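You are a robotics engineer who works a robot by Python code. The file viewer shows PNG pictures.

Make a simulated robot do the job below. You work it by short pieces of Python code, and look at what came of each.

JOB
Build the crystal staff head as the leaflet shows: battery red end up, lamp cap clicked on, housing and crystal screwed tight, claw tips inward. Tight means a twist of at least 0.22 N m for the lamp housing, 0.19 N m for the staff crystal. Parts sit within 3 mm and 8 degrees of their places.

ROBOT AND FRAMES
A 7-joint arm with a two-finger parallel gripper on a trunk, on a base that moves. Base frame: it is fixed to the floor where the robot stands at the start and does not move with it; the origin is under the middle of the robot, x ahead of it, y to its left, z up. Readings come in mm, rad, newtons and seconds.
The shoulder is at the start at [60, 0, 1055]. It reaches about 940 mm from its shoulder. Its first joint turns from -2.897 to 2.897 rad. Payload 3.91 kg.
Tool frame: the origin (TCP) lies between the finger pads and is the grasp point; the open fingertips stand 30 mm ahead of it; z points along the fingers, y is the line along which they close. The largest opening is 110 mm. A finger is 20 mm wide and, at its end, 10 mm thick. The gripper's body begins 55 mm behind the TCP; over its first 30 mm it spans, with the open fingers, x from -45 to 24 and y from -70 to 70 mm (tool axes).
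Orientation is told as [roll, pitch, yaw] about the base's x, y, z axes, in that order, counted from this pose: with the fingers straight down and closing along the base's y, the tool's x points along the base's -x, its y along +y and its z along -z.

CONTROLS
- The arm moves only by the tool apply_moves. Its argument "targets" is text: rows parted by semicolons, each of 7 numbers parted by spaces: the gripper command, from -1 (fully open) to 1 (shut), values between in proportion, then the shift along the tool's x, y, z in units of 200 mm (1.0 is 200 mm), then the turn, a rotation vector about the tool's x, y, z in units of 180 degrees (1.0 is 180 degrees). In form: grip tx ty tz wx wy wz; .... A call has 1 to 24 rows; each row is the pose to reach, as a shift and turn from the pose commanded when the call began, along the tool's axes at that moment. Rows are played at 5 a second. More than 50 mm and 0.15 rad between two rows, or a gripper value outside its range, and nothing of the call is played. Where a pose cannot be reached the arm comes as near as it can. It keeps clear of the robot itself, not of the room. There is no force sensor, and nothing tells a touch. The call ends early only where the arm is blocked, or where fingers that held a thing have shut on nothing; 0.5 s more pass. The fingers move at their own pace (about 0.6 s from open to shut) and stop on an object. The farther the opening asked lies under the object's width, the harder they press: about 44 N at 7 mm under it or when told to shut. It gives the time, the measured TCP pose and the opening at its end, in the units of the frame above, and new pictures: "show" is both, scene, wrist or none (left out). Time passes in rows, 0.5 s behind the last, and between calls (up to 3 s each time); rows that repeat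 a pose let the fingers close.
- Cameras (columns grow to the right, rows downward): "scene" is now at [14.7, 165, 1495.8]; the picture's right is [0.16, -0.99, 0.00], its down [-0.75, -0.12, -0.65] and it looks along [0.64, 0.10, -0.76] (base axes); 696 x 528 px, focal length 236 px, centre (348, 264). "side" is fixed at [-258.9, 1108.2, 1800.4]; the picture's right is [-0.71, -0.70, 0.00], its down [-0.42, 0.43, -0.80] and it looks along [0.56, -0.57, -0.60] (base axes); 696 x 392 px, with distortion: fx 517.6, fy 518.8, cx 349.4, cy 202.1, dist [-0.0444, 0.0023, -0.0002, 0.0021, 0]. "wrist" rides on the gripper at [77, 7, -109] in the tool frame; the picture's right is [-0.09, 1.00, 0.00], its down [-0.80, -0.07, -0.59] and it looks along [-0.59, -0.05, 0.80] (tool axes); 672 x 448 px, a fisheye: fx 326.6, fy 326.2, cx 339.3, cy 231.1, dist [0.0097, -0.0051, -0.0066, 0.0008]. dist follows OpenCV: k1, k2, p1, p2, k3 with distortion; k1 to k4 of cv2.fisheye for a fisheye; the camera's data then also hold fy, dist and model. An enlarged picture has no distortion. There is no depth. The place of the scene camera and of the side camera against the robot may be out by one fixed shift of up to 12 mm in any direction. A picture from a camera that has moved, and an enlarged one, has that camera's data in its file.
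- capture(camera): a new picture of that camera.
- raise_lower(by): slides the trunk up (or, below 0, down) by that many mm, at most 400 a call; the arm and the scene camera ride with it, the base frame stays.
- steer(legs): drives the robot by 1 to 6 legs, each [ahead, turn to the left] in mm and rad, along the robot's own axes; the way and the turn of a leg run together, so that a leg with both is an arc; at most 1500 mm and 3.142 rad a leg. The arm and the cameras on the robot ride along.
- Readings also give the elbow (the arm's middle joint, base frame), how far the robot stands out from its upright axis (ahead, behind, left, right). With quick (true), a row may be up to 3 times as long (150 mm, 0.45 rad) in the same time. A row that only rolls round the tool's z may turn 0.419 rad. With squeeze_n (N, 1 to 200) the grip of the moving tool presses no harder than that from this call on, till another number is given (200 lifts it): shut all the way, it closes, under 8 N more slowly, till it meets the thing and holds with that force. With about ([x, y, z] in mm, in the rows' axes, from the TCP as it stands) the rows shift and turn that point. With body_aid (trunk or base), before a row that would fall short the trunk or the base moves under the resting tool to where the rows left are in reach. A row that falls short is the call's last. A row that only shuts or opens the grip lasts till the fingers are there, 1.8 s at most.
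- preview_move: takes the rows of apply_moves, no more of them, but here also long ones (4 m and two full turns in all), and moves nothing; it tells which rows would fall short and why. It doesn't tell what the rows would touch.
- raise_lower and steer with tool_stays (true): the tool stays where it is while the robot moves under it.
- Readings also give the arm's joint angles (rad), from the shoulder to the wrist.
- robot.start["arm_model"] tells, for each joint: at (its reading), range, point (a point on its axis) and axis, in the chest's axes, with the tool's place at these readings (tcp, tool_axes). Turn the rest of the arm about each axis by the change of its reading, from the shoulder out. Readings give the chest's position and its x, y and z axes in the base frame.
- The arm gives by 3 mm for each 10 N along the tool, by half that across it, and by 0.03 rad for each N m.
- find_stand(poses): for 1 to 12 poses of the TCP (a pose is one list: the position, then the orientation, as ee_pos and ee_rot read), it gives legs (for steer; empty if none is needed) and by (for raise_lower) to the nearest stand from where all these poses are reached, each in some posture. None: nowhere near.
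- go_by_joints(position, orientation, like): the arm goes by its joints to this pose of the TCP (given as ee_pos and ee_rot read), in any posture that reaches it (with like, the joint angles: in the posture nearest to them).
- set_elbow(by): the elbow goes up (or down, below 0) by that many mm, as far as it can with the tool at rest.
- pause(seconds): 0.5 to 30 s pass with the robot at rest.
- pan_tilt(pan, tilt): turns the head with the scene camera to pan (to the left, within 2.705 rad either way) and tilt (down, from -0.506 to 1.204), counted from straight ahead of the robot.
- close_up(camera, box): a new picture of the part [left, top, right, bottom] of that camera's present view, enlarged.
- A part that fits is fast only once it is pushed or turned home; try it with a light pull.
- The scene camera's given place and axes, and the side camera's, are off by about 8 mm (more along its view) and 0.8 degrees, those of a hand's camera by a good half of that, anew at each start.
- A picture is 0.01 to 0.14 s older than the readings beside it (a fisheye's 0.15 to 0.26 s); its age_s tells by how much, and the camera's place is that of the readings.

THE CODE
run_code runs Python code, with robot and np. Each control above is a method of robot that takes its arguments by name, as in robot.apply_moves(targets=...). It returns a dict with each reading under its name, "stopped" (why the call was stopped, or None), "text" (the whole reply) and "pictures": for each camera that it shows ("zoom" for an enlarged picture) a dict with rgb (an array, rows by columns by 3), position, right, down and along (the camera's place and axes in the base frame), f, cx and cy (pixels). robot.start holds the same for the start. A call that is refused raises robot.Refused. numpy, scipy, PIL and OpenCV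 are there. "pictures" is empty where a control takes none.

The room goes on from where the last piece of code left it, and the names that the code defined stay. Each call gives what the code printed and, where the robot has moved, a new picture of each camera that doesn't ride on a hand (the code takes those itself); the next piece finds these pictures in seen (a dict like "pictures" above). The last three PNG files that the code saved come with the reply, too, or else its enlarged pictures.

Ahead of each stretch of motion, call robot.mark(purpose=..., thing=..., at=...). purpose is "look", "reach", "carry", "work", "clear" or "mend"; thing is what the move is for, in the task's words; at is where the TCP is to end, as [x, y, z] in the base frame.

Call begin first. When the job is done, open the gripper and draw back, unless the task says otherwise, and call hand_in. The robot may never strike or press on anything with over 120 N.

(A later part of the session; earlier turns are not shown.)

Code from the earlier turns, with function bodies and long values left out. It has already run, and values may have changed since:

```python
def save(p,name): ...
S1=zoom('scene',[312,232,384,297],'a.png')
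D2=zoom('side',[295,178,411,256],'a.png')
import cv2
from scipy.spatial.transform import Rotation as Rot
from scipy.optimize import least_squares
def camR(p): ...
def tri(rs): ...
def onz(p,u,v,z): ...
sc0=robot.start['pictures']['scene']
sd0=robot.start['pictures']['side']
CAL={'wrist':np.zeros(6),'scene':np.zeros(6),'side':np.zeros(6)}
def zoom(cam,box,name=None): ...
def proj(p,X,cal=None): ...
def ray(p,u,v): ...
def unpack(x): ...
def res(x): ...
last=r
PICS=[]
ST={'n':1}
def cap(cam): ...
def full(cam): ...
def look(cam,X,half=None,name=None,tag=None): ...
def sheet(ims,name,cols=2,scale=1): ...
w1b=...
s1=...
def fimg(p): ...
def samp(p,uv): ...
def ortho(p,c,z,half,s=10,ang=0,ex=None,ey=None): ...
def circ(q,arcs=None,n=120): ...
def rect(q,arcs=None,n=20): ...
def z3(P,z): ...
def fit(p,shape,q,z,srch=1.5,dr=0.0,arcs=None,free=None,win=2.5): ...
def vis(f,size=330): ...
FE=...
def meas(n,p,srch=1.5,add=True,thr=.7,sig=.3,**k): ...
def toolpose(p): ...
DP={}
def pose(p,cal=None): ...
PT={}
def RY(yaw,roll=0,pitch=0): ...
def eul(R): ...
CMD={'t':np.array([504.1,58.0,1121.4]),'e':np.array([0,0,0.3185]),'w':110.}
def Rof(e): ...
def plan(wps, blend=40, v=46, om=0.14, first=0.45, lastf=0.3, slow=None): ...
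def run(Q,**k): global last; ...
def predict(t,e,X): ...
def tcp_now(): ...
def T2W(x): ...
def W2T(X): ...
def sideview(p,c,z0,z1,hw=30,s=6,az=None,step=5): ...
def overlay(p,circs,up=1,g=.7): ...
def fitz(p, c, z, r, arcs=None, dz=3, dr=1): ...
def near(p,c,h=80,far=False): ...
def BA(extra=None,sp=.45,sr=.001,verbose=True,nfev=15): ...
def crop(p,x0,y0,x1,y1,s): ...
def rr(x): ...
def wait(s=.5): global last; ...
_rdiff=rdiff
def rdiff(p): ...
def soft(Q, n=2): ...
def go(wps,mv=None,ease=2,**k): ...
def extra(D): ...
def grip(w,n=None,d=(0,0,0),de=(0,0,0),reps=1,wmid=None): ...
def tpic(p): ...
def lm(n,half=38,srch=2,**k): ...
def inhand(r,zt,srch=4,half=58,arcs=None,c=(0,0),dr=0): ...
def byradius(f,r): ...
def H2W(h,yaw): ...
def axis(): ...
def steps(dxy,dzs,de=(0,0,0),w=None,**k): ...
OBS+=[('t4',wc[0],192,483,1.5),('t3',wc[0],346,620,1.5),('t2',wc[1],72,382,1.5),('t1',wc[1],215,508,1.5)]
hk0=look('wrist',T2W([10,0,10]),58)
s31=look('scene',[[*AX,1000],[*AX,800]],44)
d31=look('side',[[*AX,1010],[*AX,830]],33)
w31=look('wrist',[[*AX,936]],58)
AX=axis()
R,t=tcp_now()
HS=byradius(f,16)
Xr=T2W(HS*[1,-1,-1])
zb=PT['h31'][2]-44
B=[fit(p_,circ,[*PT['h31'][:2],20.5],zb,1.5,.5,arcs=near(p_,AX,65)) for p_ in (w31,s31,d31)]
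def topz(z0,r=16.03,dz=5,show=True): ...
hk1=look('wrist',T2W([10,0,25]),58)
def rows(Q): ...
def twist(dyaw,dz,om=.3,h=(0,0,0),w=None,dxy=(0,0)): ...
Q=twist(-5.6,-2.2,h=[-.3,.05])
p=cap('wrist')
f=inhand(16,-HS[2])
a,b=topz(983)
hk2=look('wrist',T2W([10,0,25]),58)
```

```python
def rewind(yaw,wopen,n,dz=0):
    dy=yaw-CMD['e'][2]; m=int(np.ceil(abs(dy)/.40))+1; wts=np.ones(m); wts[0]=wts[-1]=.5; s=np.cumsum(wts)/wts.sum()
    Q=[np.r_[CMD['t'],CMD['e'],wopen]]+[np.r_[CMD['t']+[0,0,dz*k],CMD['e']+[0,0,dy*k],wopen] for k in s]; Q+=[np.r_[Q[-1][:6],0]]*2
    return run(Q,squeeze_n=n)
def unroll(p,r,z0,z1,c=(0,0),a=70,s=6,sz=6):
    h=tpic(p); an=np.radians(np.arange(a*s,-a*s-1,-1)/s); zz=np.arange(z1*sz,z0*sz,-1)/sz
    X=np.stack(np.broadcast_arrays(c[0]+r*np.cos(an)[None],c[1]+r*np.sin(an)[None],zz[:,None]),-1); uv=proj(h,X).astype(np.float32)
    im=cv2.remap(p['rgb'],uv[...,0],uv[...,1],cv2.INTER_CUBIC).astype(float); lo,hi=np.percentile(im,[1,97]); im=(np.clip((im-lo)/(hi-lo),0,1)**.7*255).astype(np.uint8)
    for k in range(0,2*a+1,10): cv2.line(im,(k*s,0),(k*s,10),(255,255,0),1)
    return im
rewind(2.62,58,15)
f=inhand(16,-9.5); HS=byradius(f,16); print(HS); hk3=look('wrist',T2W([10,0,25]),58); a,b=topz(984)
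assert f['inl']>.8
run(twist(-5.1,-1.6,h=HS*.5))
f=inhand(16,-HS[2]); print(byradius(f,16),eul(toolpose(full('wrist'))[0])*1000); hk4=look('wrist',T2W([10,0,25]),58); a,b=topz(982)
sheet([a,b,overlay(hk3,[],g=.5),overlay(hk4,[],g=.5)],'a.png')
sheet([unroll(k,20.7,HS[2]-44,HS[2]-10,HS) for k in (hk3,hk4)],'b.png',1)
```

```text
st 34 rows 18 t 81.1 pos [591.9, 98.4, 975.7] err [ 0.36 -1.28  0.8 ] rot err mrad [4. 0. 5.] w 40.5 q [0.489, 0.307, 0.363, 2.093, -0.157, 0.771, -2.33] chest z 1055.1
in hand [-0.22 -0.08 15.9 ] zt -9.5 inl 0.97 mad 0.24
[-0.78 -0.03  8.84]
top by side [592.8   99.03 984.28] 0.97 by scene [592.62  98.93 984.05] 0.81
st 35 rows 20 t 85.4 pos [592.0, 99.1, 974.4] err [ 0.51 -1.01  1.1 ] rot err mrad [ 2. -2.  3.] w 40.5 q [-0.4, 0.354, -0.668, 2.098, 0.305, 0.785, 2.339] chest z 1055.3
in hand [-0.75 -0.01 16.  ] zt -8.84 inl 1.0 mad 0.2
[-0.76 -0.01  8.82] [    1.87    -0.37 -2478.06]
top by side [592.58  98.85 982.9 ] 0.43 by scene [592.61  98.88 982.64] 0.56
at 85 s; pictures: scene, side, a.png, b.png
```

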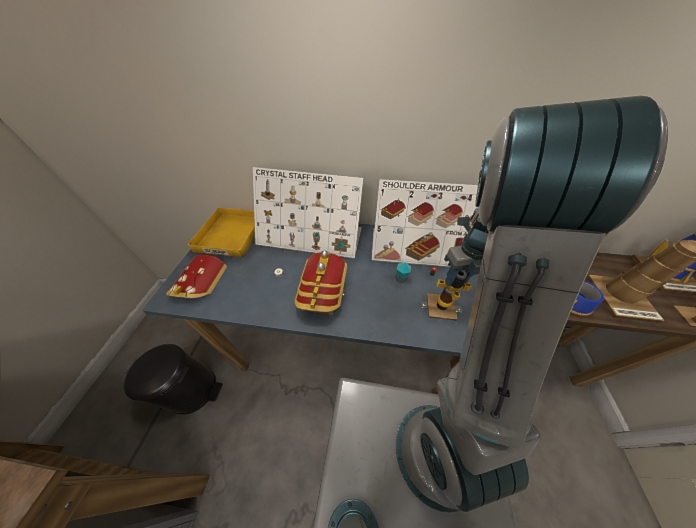

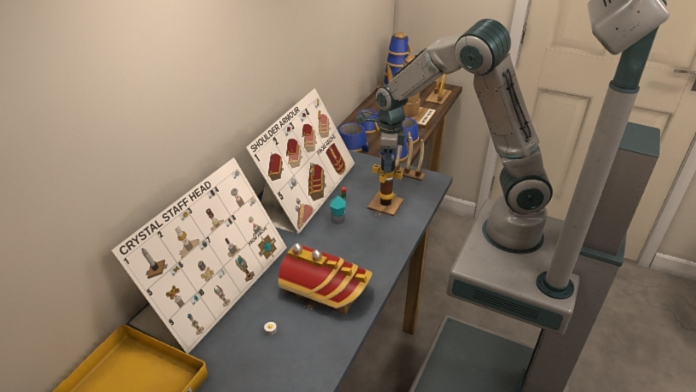

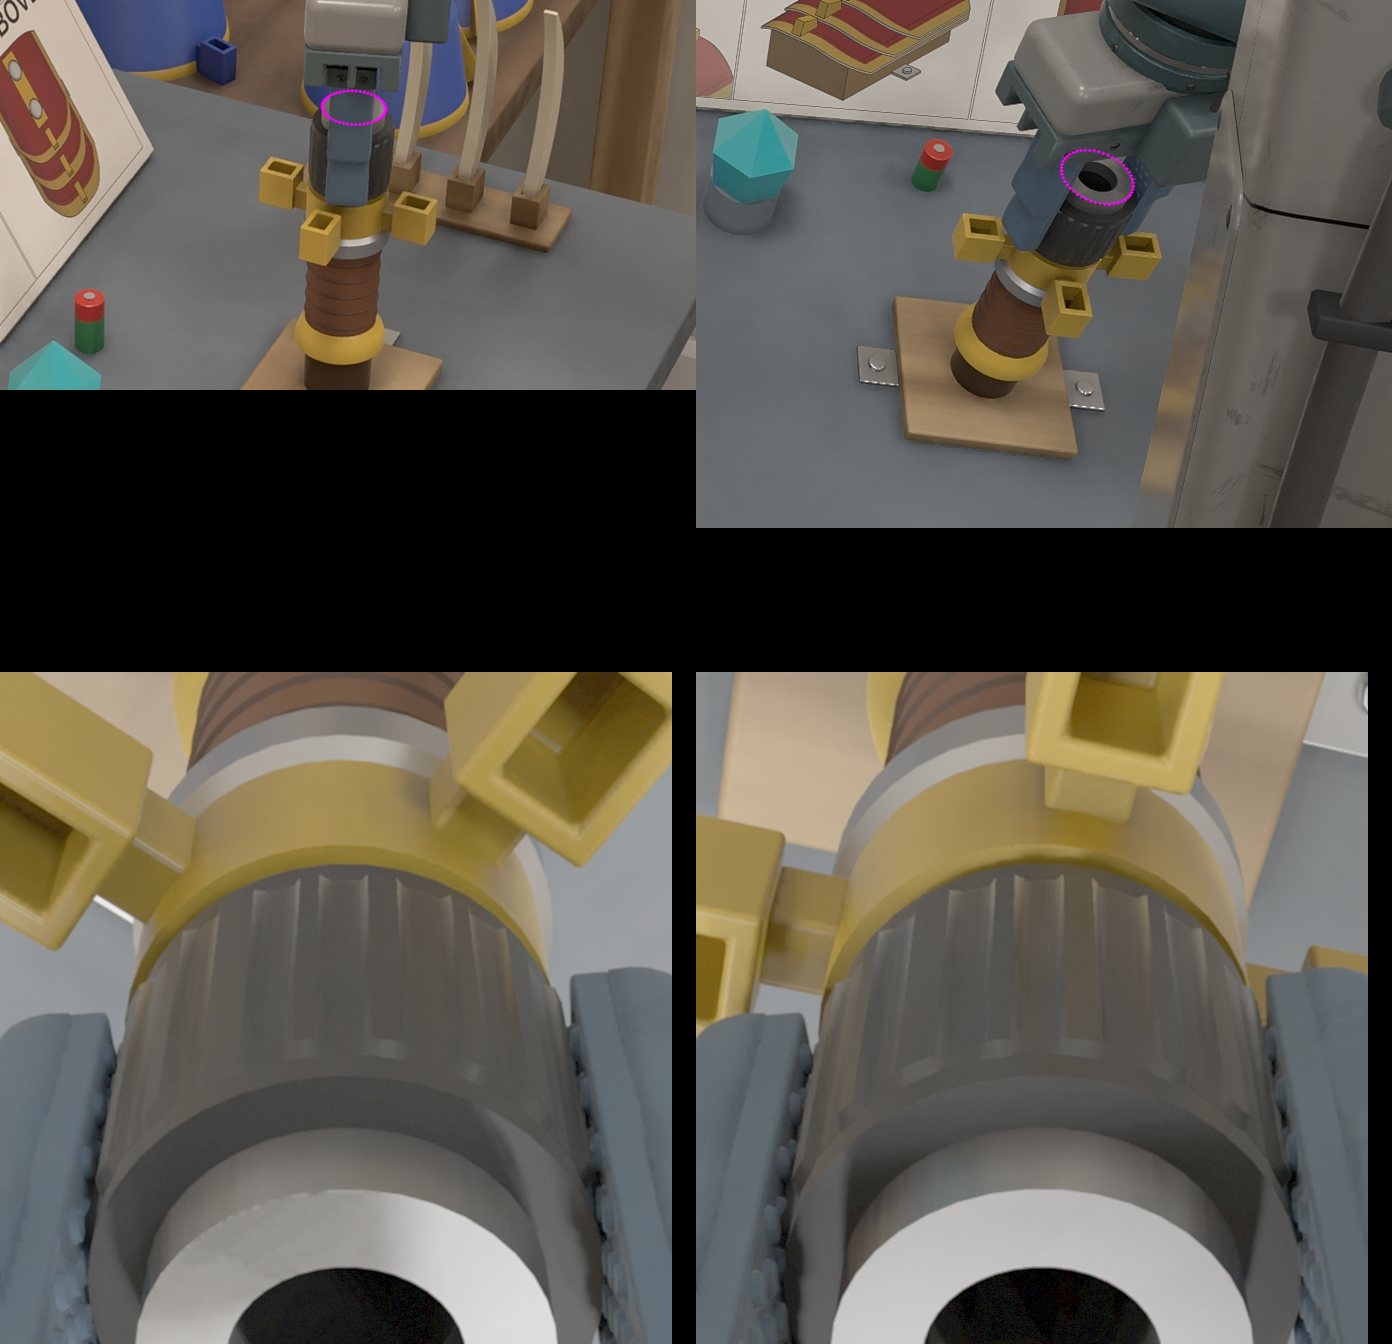

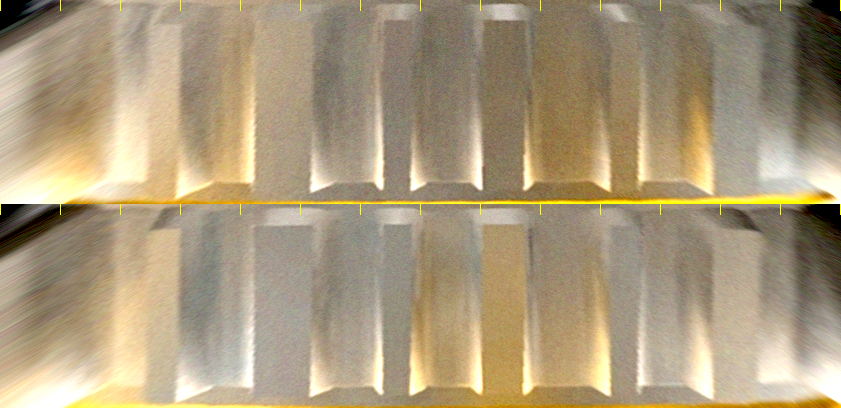

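```python
rewind(2.5,58,15)
f=inhand(16,-9); HS=byradius(f,16); print(HS); hk3=look('wrist',T2W([10,0,25]),58)
assert f['inl']>.8
run(twist(-4.9,-1.4,h=HS*.5))
f=inhand(16,-HS[2]); print(byradius(f,16),eul(toolpose(full('wrist'))[0])*1000); hk4=look('wrist',T2W([10,0,25]),58); a,b=topz(981.5,dz=3)
sheet([a,b,overlay(hk3,[],g=.5),overlay(hk4,[],g=.5)],'a.png')
sheet([unroll(k,20.7,HS[2]-44,HS[2]-10,HS) for k in (hk3,hk4)],'b.png',1)
```

```text
st 36 rows 17 t 91.0 pos [591.6, 99.1, 973.9] err [ 0.11 -1.01  0.6 ] rot err mrad [0. 0. 2.] w 40.5 q [0.457, 0.304, 0.328, 2.1, -0.143, 0.757, -2.222] chest z 1055.3
in hand [-0.53  0.06 16.07] zt -9 inl 1.0 mad 0.1
[-0.14  0.02  9.47]
st 37 rows 20 t 95.3 pos [590.7, 98.3, 971.5] err [-0.8 -1.9 -0.4] rot err mrad [-2.  1. -4.] w 40.5 q [-0.363, 0.349, -0.628, 2.101, 0.291, 0.775, 2.278] chest z 1055.3
in hand [-0.12  0.03 16.  ] zt -9.47 inl 1.0 mad 0.08
[-0.12  0.03  9.47] [    0.28     2.25 -2403.03]
top by side [592.62  98.88 981.64] 0.38 by scene [592.62  98.92 981.28] 0.56
at 95 s; pictures: scene, side, a.png, b.png
```

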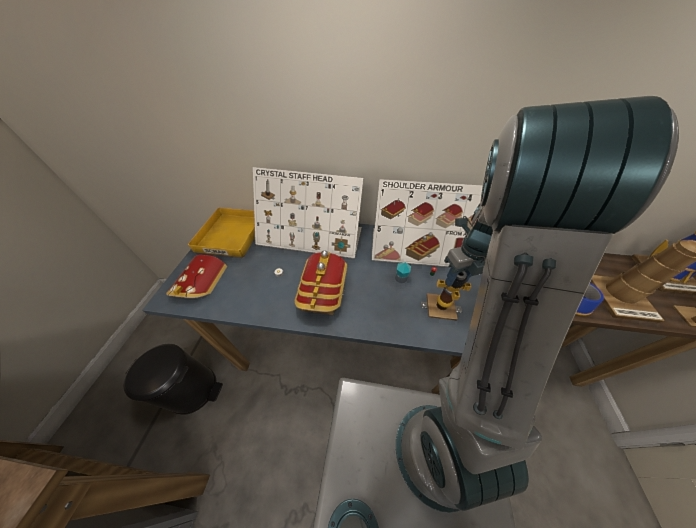

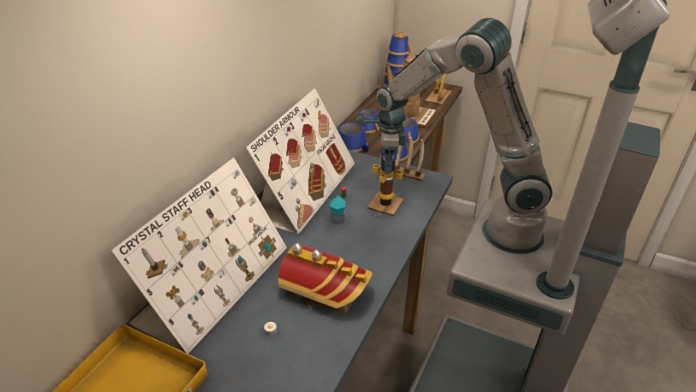

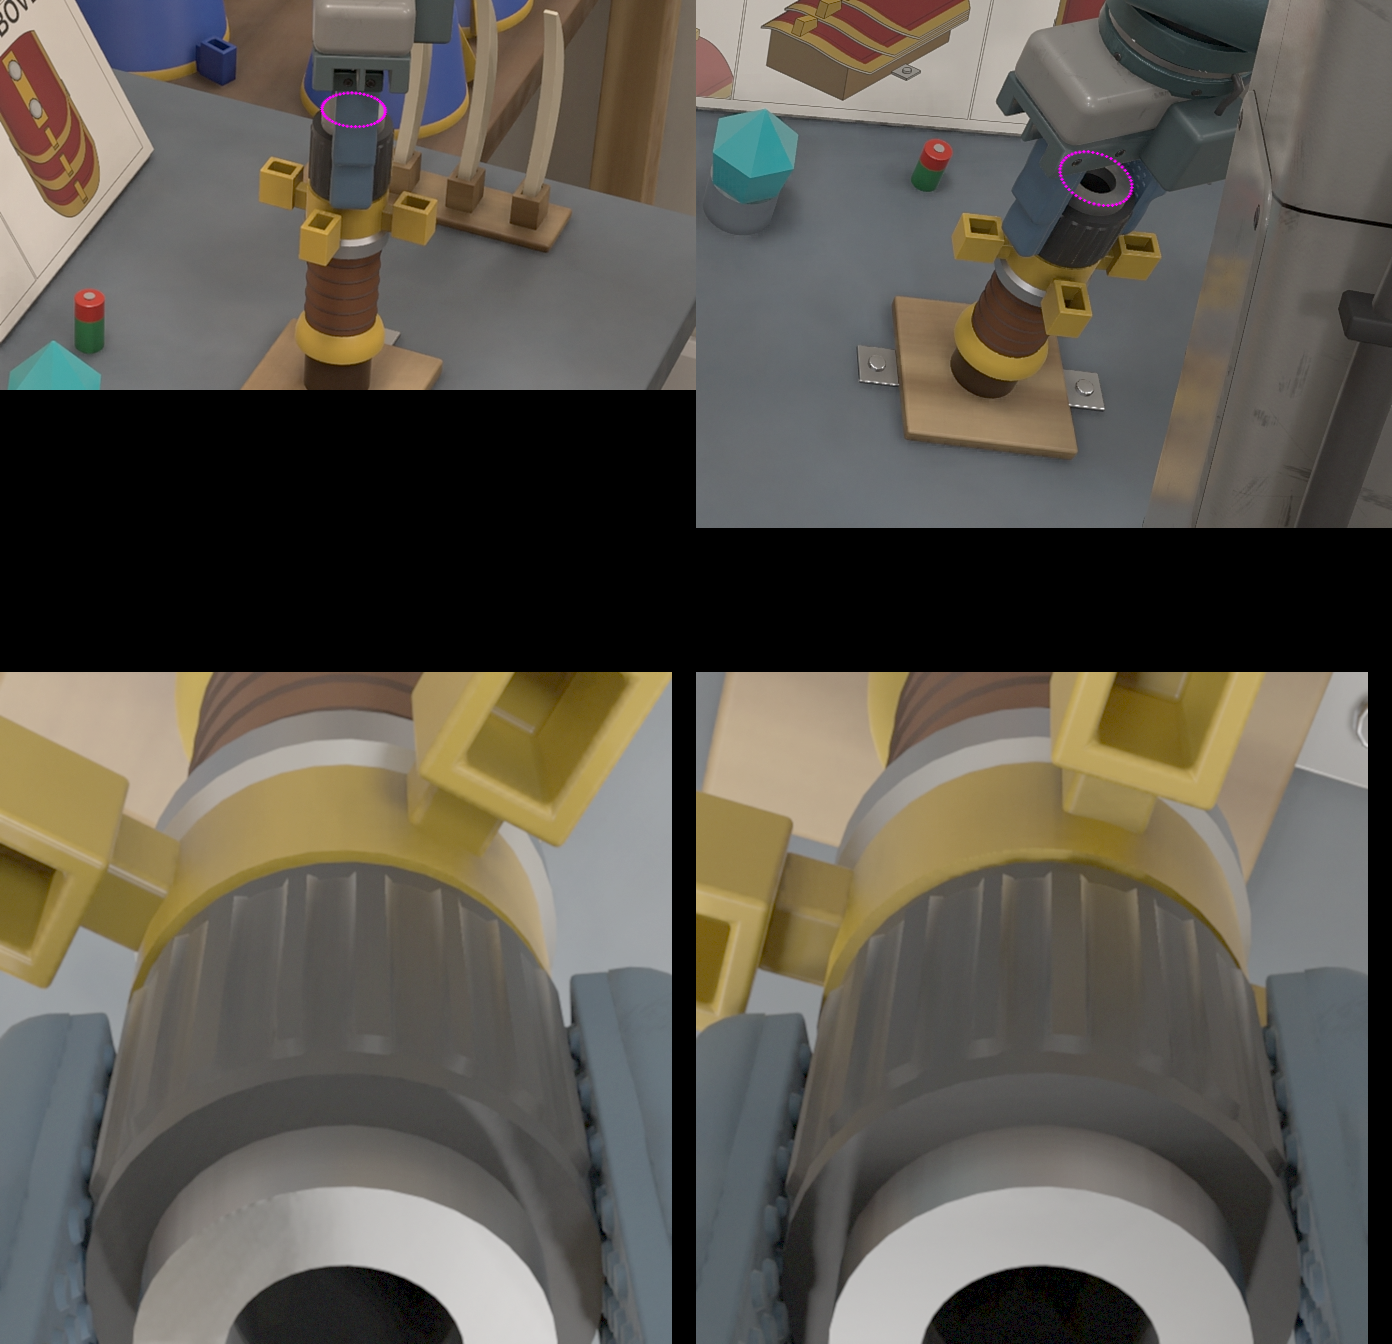

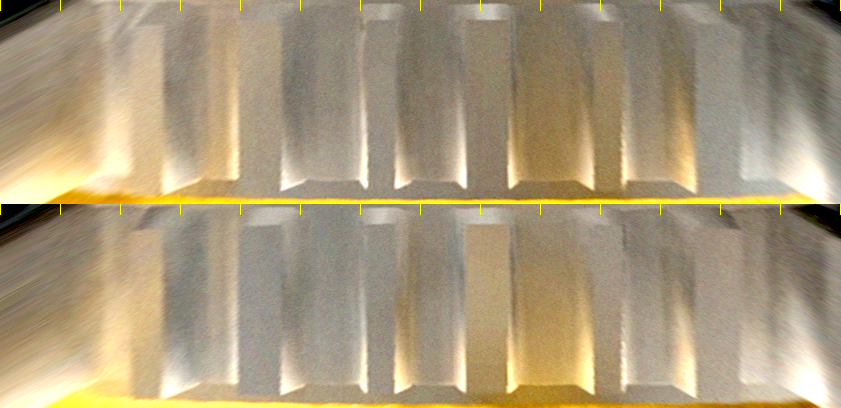

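```python
rewind(2.5,58,15)
f=inhand(16,-9.5); HS=byradius(f,16); print(HS); hk3=look('wrist',T2W([10,0,25]),58)
assert f['inl']>.8
run(twist(-3.9,-1.05,h=HS*.5,om=.26))
f=inhand(16,-HS[2]); print(byradius(f,16),eul(toolpose(full('wrist'))[0])*1000); hk4=look('wrist',T2W([10,0,25]),58); a,b=topz(980.5,dz=3)
sheet([a,b,overlay(hk3,[],g=.5),overlay(hk4,[],g=.5)],'a.png')
sheet([unroll(k,20.7,HS[2]-44,HS[2]-10,HS) for k in (hk3,hk4)],'b.png',1)
```

```text
st 38 rows 17 t 100.7 pos [592.0, 98.8, 971.1] err [ 0.5 -1.4 -0.8] rot err mrad [ 4. -1.  2.] w 40.7 q [0.475, 0.312, 0.349, 2.098, -0.157, 0.759, -2.21] chest z 1055.3
in hand [-1.15  0.01 16.08] zt -9.5 inl 1.0 mad 0.2
[-0.73 -0.03  9.99]
st 39 rows 18 t 104.9 pos [592.0, 100.3, 970.9] err [ 0.88 -0.46  0.05] rot err mrad [-2.  1.  2.] w 40.3 q [-0.175, 0.318, -0.4, 2.098, 0.178, 0.761, 1.381] chest z 1055.3
in hand [-1.2   0.12 15.91] zt -9.99 inl 0.99 mad 0.21
[-1.73  0.17  9.38] [   -3.22     1.93 -1398.7 ]
top by side [592.71  98.96 980.51] 0.71 by scene [592.62  98.94 980.27] 0.35
at 105 s; pictures: scene, side, a.png, b.png
```

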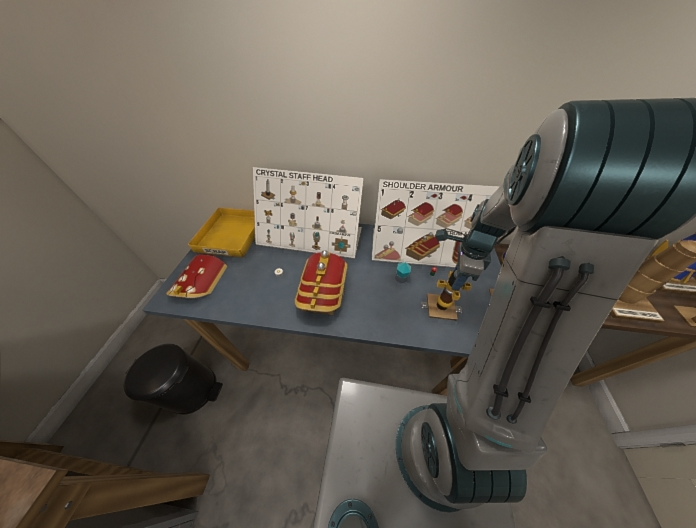

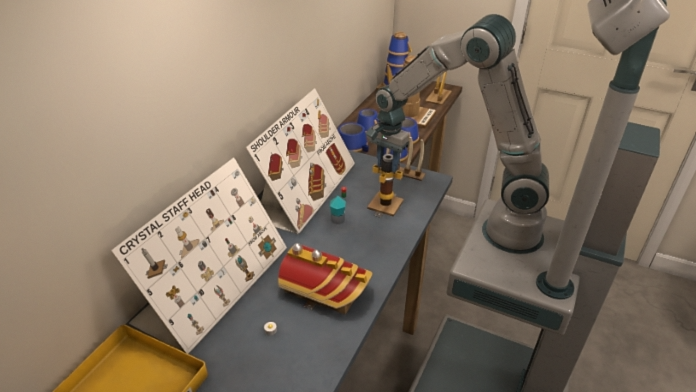

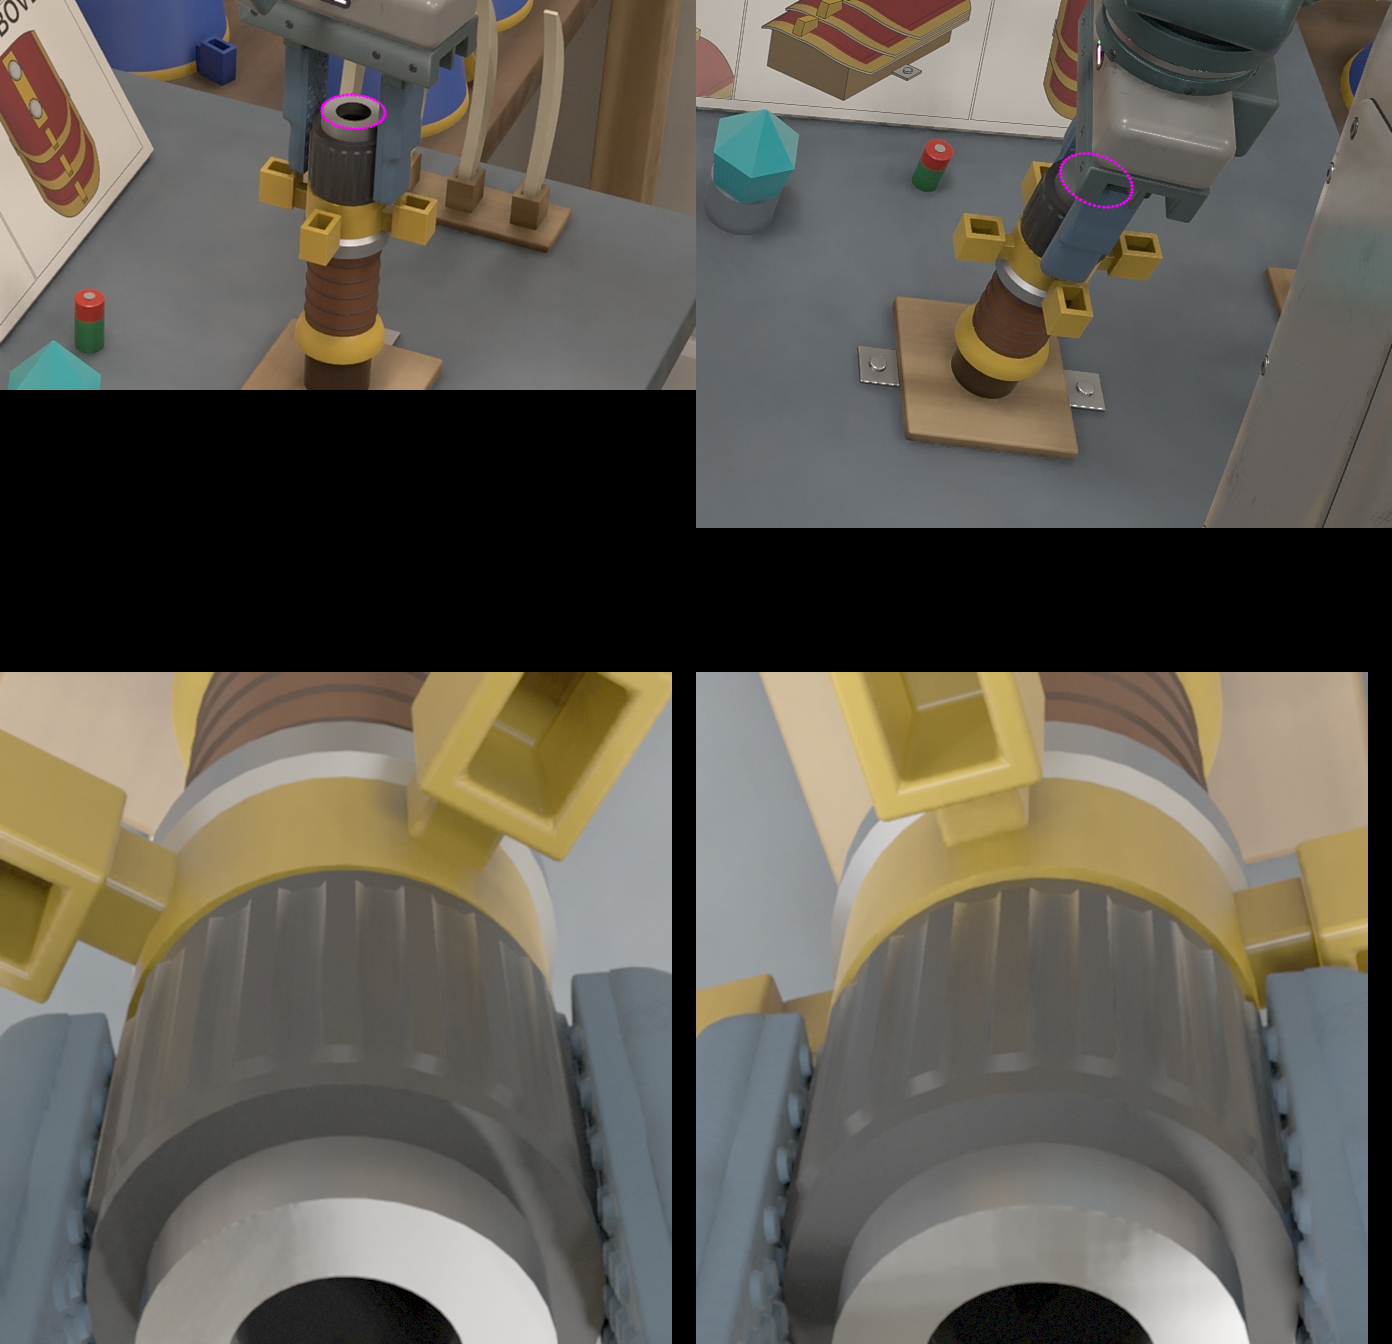

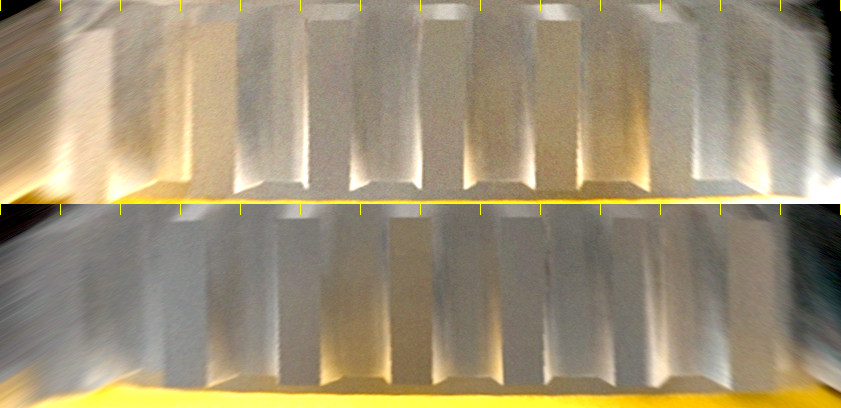

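```python
def pnp(names,half=38,quiet=False):
    key=('wrist',ST['n']); DP.pop(key,None); ob=[]; p=full('wrist')
    for n in names:
        uv=proj(p,PT[n])
        if not(10<uv[0]<662 and 5<uv[1]<280): continue
        k=dict(arcs=[0,1,2] if n=='tabL' else [0,2,3],free=[0,1,2,3],sig=3) if n.startswith('tab') else (dict(arcs=near(p,AX,85),sig=2.5,thr=.5) if n=='hub' else {})
        m=len(OBS); f=lm(n,half if n not in('hub','top') else 56,2.5,**k)
        if len(OBS)>m: ob.append(OBS.pop())
    m=_rdiff(p)/2
    def rr(x):
        c=dict(CAL); c['dp']={key:x}
        return np.concatenate([(proj(o[1],PT[o[0]],c)-o[2:4])/max(o[4],.6) for o in ob]+[(x-m)/([.0012]*3+[.6]*3)])
    s=least_squares(rr,m,x_scale='jac'); DP[key]=s.x; R,t=tcp_now()
    print('tcp',t,'off',t-CMD['t'],'rot off',((eul(R)-CMD['e']+np.pi)%(2*np.pi)-np.pi)*1000,'cost',round(2*s.cost,1)); return R,t
pnp(['bat','tabL','tabR','hub']); HS=byradius(f,16); k0=hk4
run([np.r_[CMD['t'],CMD['e']+[0,0,a_],0] for a_ in (0,-.05,-.12,-.19,-.24,-.25,-.25)],squeeze_n=26)
pnp(['bat','tabL','tabR','hub']); f=inhand(16,-HS[2]); H1=byradius(f,16); print(H1); k1=look('wrist',T2W([10,0,25]),58)
sheet([unroll(k0,20.7,HS[2]-44,HS[2]-10,HS),unroll(k1,20.7,H1[2]-44,H1[2]-10,H1)],'b.png',1); a,b=topz(980.5,dz=3); sheet([a,full('wrist')],'a.png')
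```

```text
bat wrist 39 [718.2  161.92   3.06] 1.0 0.09 
tabL wrist 39 [572.16 151.29   0.35  22.83  20.6 ] 1.0 0.02 
tabR wrist 39 [604.78  70.31   0.27  23.64  20.6 ] 0.22 0.1 BAD
hub wrist 39 [591.24  97.75  20.98] 0.57 0.39 
tcp [592.41 100.65 970.19] off [ 1.28 -0.11 -0.66] rot off [-2.24  0.49  0.77] cost 12.3
st 40 rows 7 t 106.4 pos [592.4, 100.4, 970.9] err [ 1.28 -0.36  0.05] rot err mrad [-1. -1. 11.] w 40.8 q [-0.218, 0.323, -0.45, 2.1, 0.199, 0.761, 1.6] chest z 1055.3
bat wrist 40 [720.26 160.63   3.07] 1.0 0.1 
tabL wrist 40 [574.19 151.13   0.34  22.82  20.6 ] 1.0 0.02 
tabR wrist 40 [614.01  47.62   0.37  22.8   20.6 ] 0.27 0.48 BAD
hub wrist 40 [592.77  98.22  20.57] 0.78 0.18 BAD
tcp [592.31 100.63 971.02] off [ 1.19 -0.14  0.17] rot off [-0.69 -1.3  14.56] cost 17.2
in hand [-0.64  0.06 15.98] zt -9.38 inl 0.99 mad 0.14
[-0.78  0.07  9.22]
top by side [592.59  98.86 980.5 ] 0.58 by scene [592.44  97.91 977.47] 0.17
at 106 s; pictures: scene, side, b.png, a.png
```

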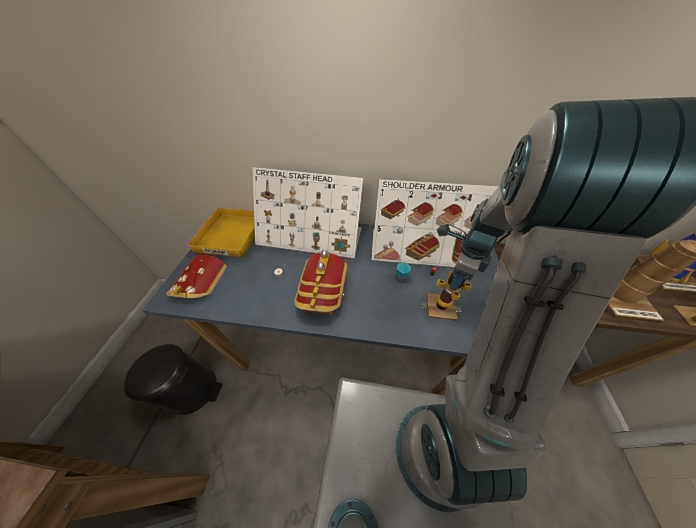

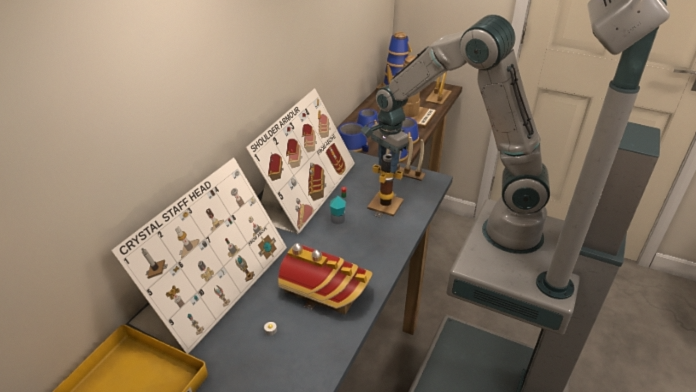

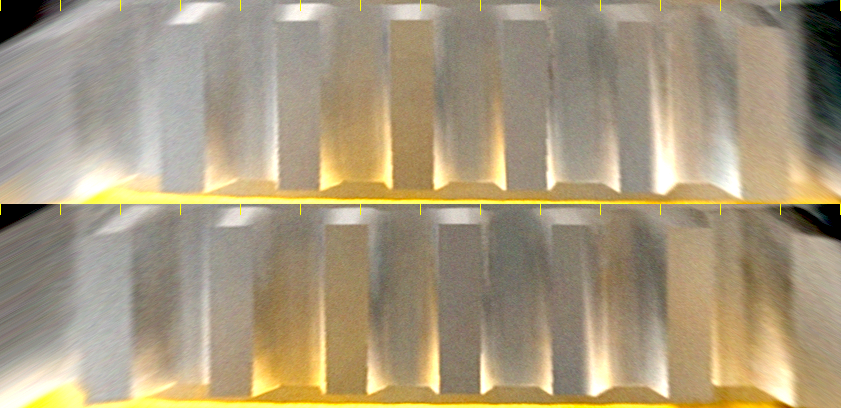

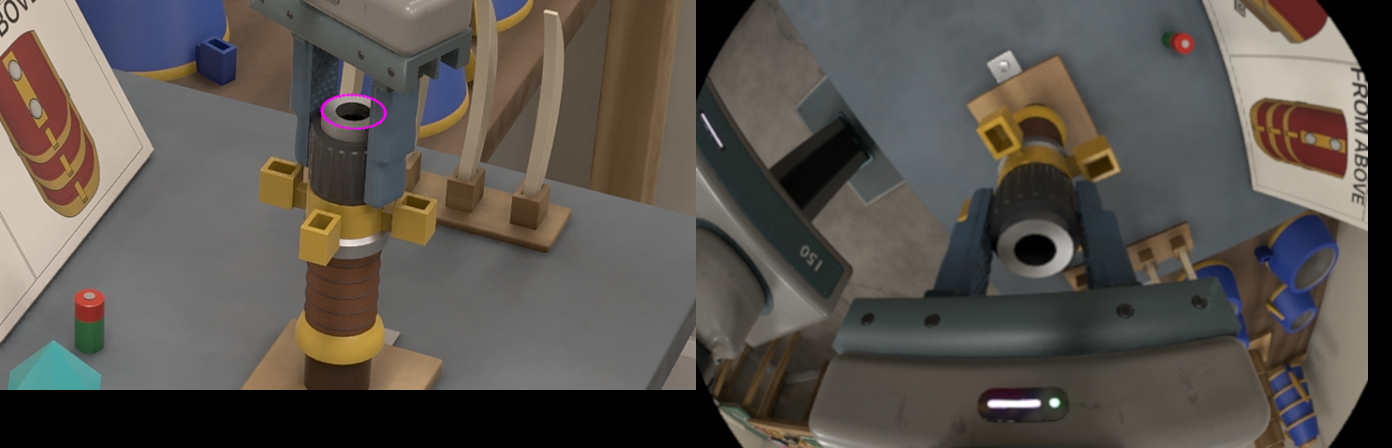

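```python
robot.mark(purpose='clear',thing='lamp housing',at=[593,99,1040])
grip(60)
pnp(['bat','tabL'])
sc0['st']=0; sd0['st']=0
o_=lambda u,v: ray(sd0,*(cv2.undistortPoints(np.array([[[u,v]]],float),np.array([[517.6,0,349.4],[0,518.8,202.1],[0,0,1]]),np.array(sd0['dist']))[0,0]*[517.6,518.8]+[349.4,202.1]))
print(tri([ray(sc0,310.5,168),o_(247,147)]),tri([ray(sc0,417,158),o_(315,88)]),PT['leafc'],PT['lfr'])
print([fitz(p_,PT['bat'],798.7,8,near(p_,PT['bat']),dz=.1) for p_ in (S1,D2,s1[2],w1b[1])])
```

```text
st 41 rows 1 t 107.0 pos [591.9, 101.3, 971.8] err [0.78 0.54 0.95] rot err mrad [0. 0. 4.] w 60.2 q [-0.22, 0.323, -0.45, 2.098, 0.201, 0.761, 1.611] chest z 1055.3
bat wrist 41 [720.94 160.55   3.06] 1.0 0.08 
tabL wrist 41 [574.97 150.24   0.34  22.81  20.6 ] 1.0 0.02 
tcp [593.08 101.85 971.17] off [1.95 1.09 0.32] rot off [-0.03  0.21  3.86] cost 4.7
(array([ 810.91,  446.73, 1068.58]), [1.4, 1.4]) (array([ 967.29,   55.05, 1064.82]), [0.8, 0.8]) [676.54 391.33 804.25] [828.81  10.28 809.8 ]
[array([798.76,   7.84]), array([798.81,   7.8 ]), array([798.81,   7.8 ]), array([798.59,   8.04])]
at 107 s; pictures: scene, side, 352_zoom.png, 353_zoom.png
```

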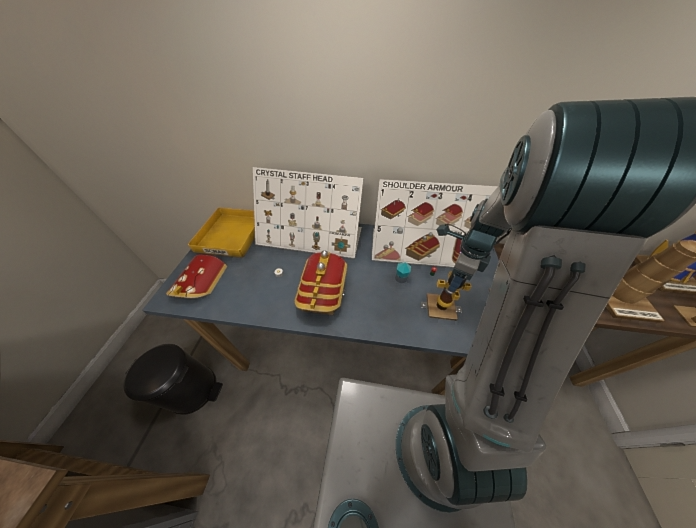

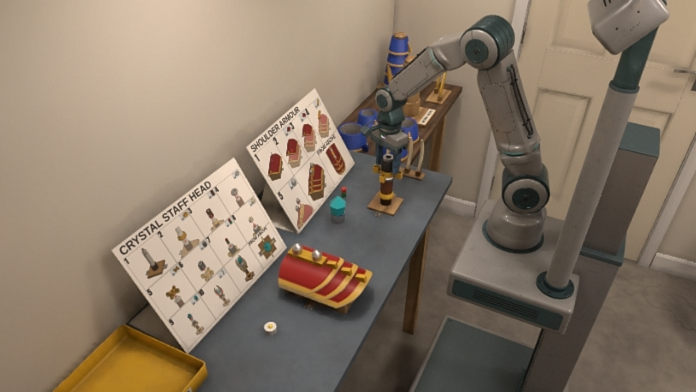

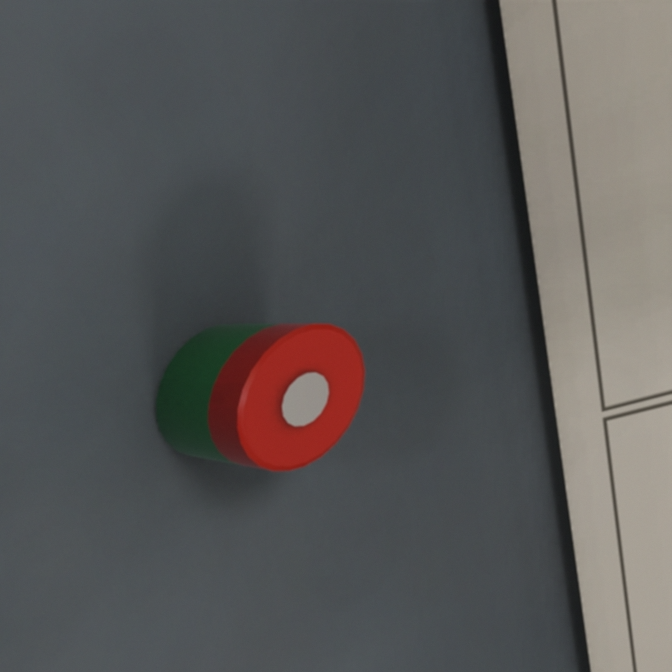

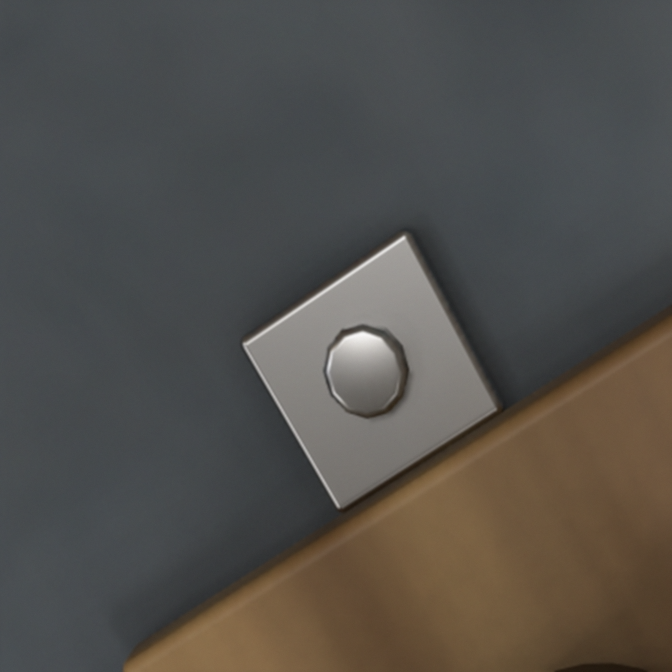

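```python
s=PT['bat']; robot.mark(purpose='reach',thing='battery',at=[float(s[0]),float(s[1]),853])
o=np.array([1.3,-.4,.4])
go([(np.r_[CMD['t'][:2],1040],-1.58,58),(np.array([s[0],s[1],1030])-o,-.62,44),(np.array([s[0],s[1],960])-o,-.5,44),(np.array([s[0],s[1],876])-o,-.5,44)],blend=[20,50,10])
p=cap('wrist'); f=inhand(3.05,43.3,half=30); H=byradius(f,3.05); print(H,_rdiff(p)[3:])
a,b=topz(980.5,dz=2)
FE['top']=(circ,[*AX,16.03],980.5); d42,s42=PICS[-2:]
F=[meas('top',d42),meas('top',s42)]
sheet([f['w'],p,a,b],'a.png')
```

```text
st 42 rows 16 t 110.5 pos [718.9, 161.8, 874.7] err [ 1.16 -0.93 -0.9 ] rot err mrad [-4. -2.  4.] w 43.5 q [-0.049, 0.745, -0.197, 1.66, 0.19, 0.757, 0.581] chest z 1055.1
in hand [-0.43  0.22  3.04] zt 43.3 inl 1.0 mad 0.17
[ -0.75   0.25 -43.87] [ 0.   -0.34  0.93]
top by side [592.61  98.88 980.5 ] 0.98 by scene [592.64  99.02 980.29] 0.59
top side 42 [592.62  98.88  16.1 ] 0.98 0.07 
top scene 42 [592.43  99.05  16.04] 0.58 0.05 BAD
at 111 s; pictures: scene, side, a.png
```

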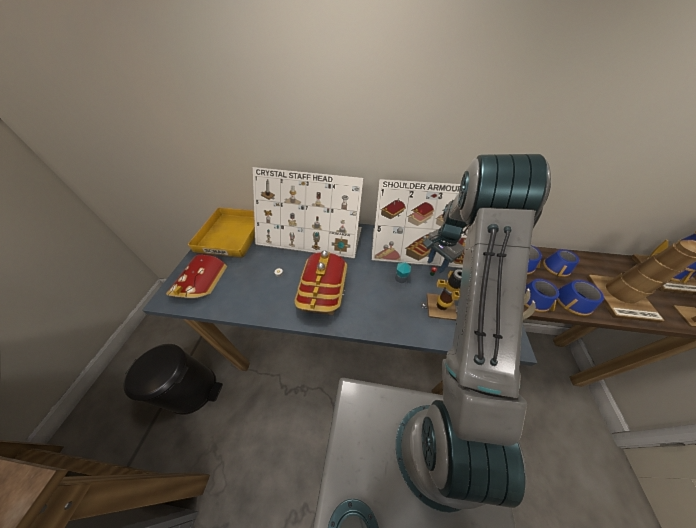

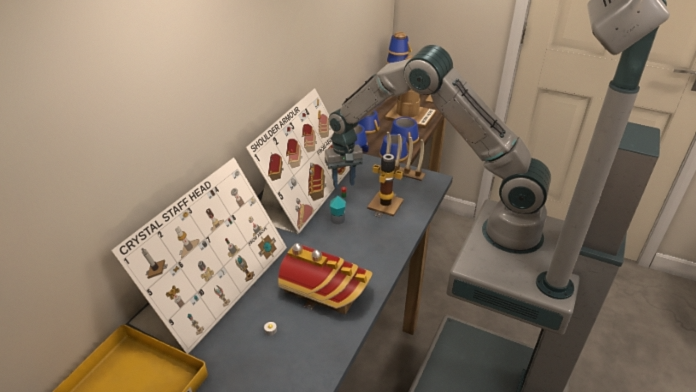

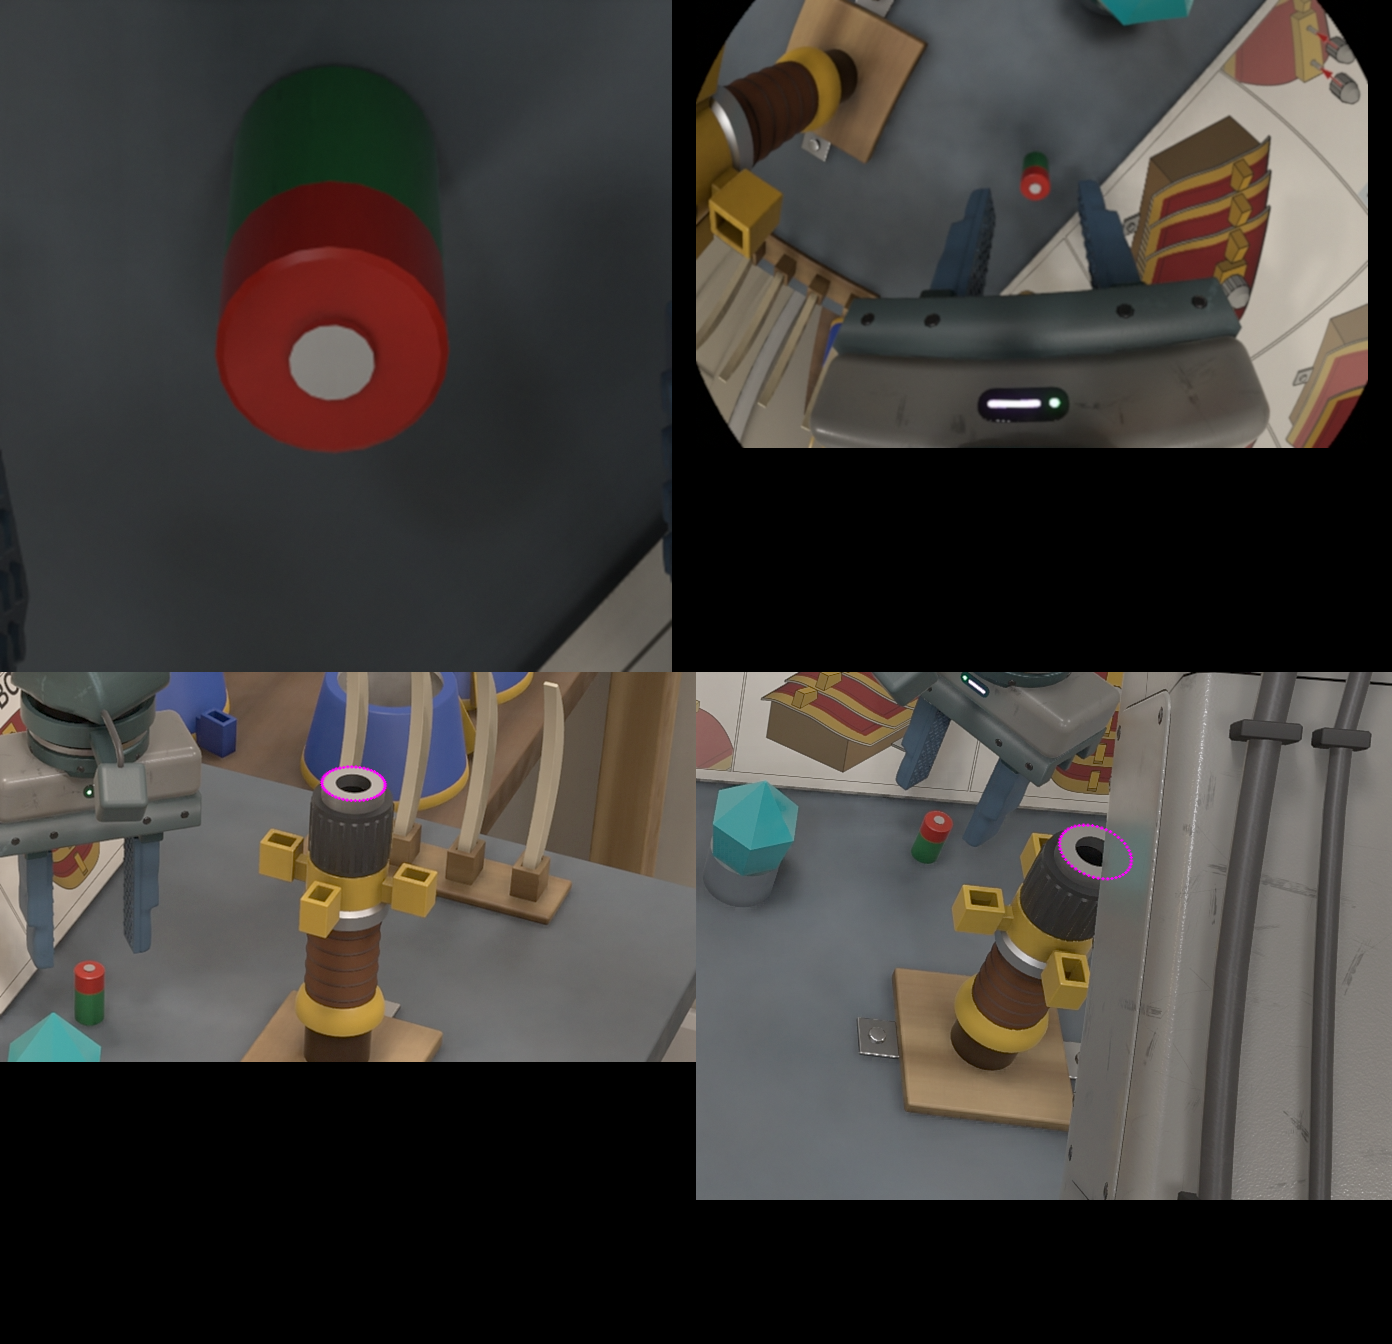

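```python
go([(CMD['t']+[0,0,-22.3],[.001,0,-.5],32)],v=14)
f=inhand(3.03,20.3,half=30); print(_rdiff(full('wrist'))[3:])
if f['inl']>.6 and np.hypot(*f['q'][:2])<1.8:
    grip(0,15,reps=2); f=inhand(3.03,20.3,half=30)
    fb=fit(f['p'],circ,[*f['q'][:2],8.2],-22,1,.3); print(fb['q'],fb['inl'])
sheet([f['w'],full('wrist')],'a.png')
```

```text
st 43 rows 6 t 112.0 pos [717.0, 163.9, 853.2] err [-0.74  1.17 -0.1 ] rot err mrad [-5. -4.  4.] w 33.5 q [-0.042, 0.78, -0.188, 1.662, 0.197, 0.719, 0.576] chest z 1055.1
in hand [0.21 0.05 3.01] zt 20.3 inl 1.0 mad 0.15
[-1.23  0.96 -0.49]
st 44 rows 2 t 113.8 pos [717.2, 164.4, 853.6] err [-0.54  1.67  0.3 ] rot err mrad [-5. -4.  4.] w 15.6 q [-0.044, 0.782, -0.19, 1.66, 0.197, 0.721, 0.576] chest z 1055.1
in hand [ 0.34 -0.04  3.01] zt 20.3 inl 1.0 mad 0.17
[ 0.22 -0.03  8.32] 0.7166666666666667
at 114 s; pictures: scene, side, a.png
```

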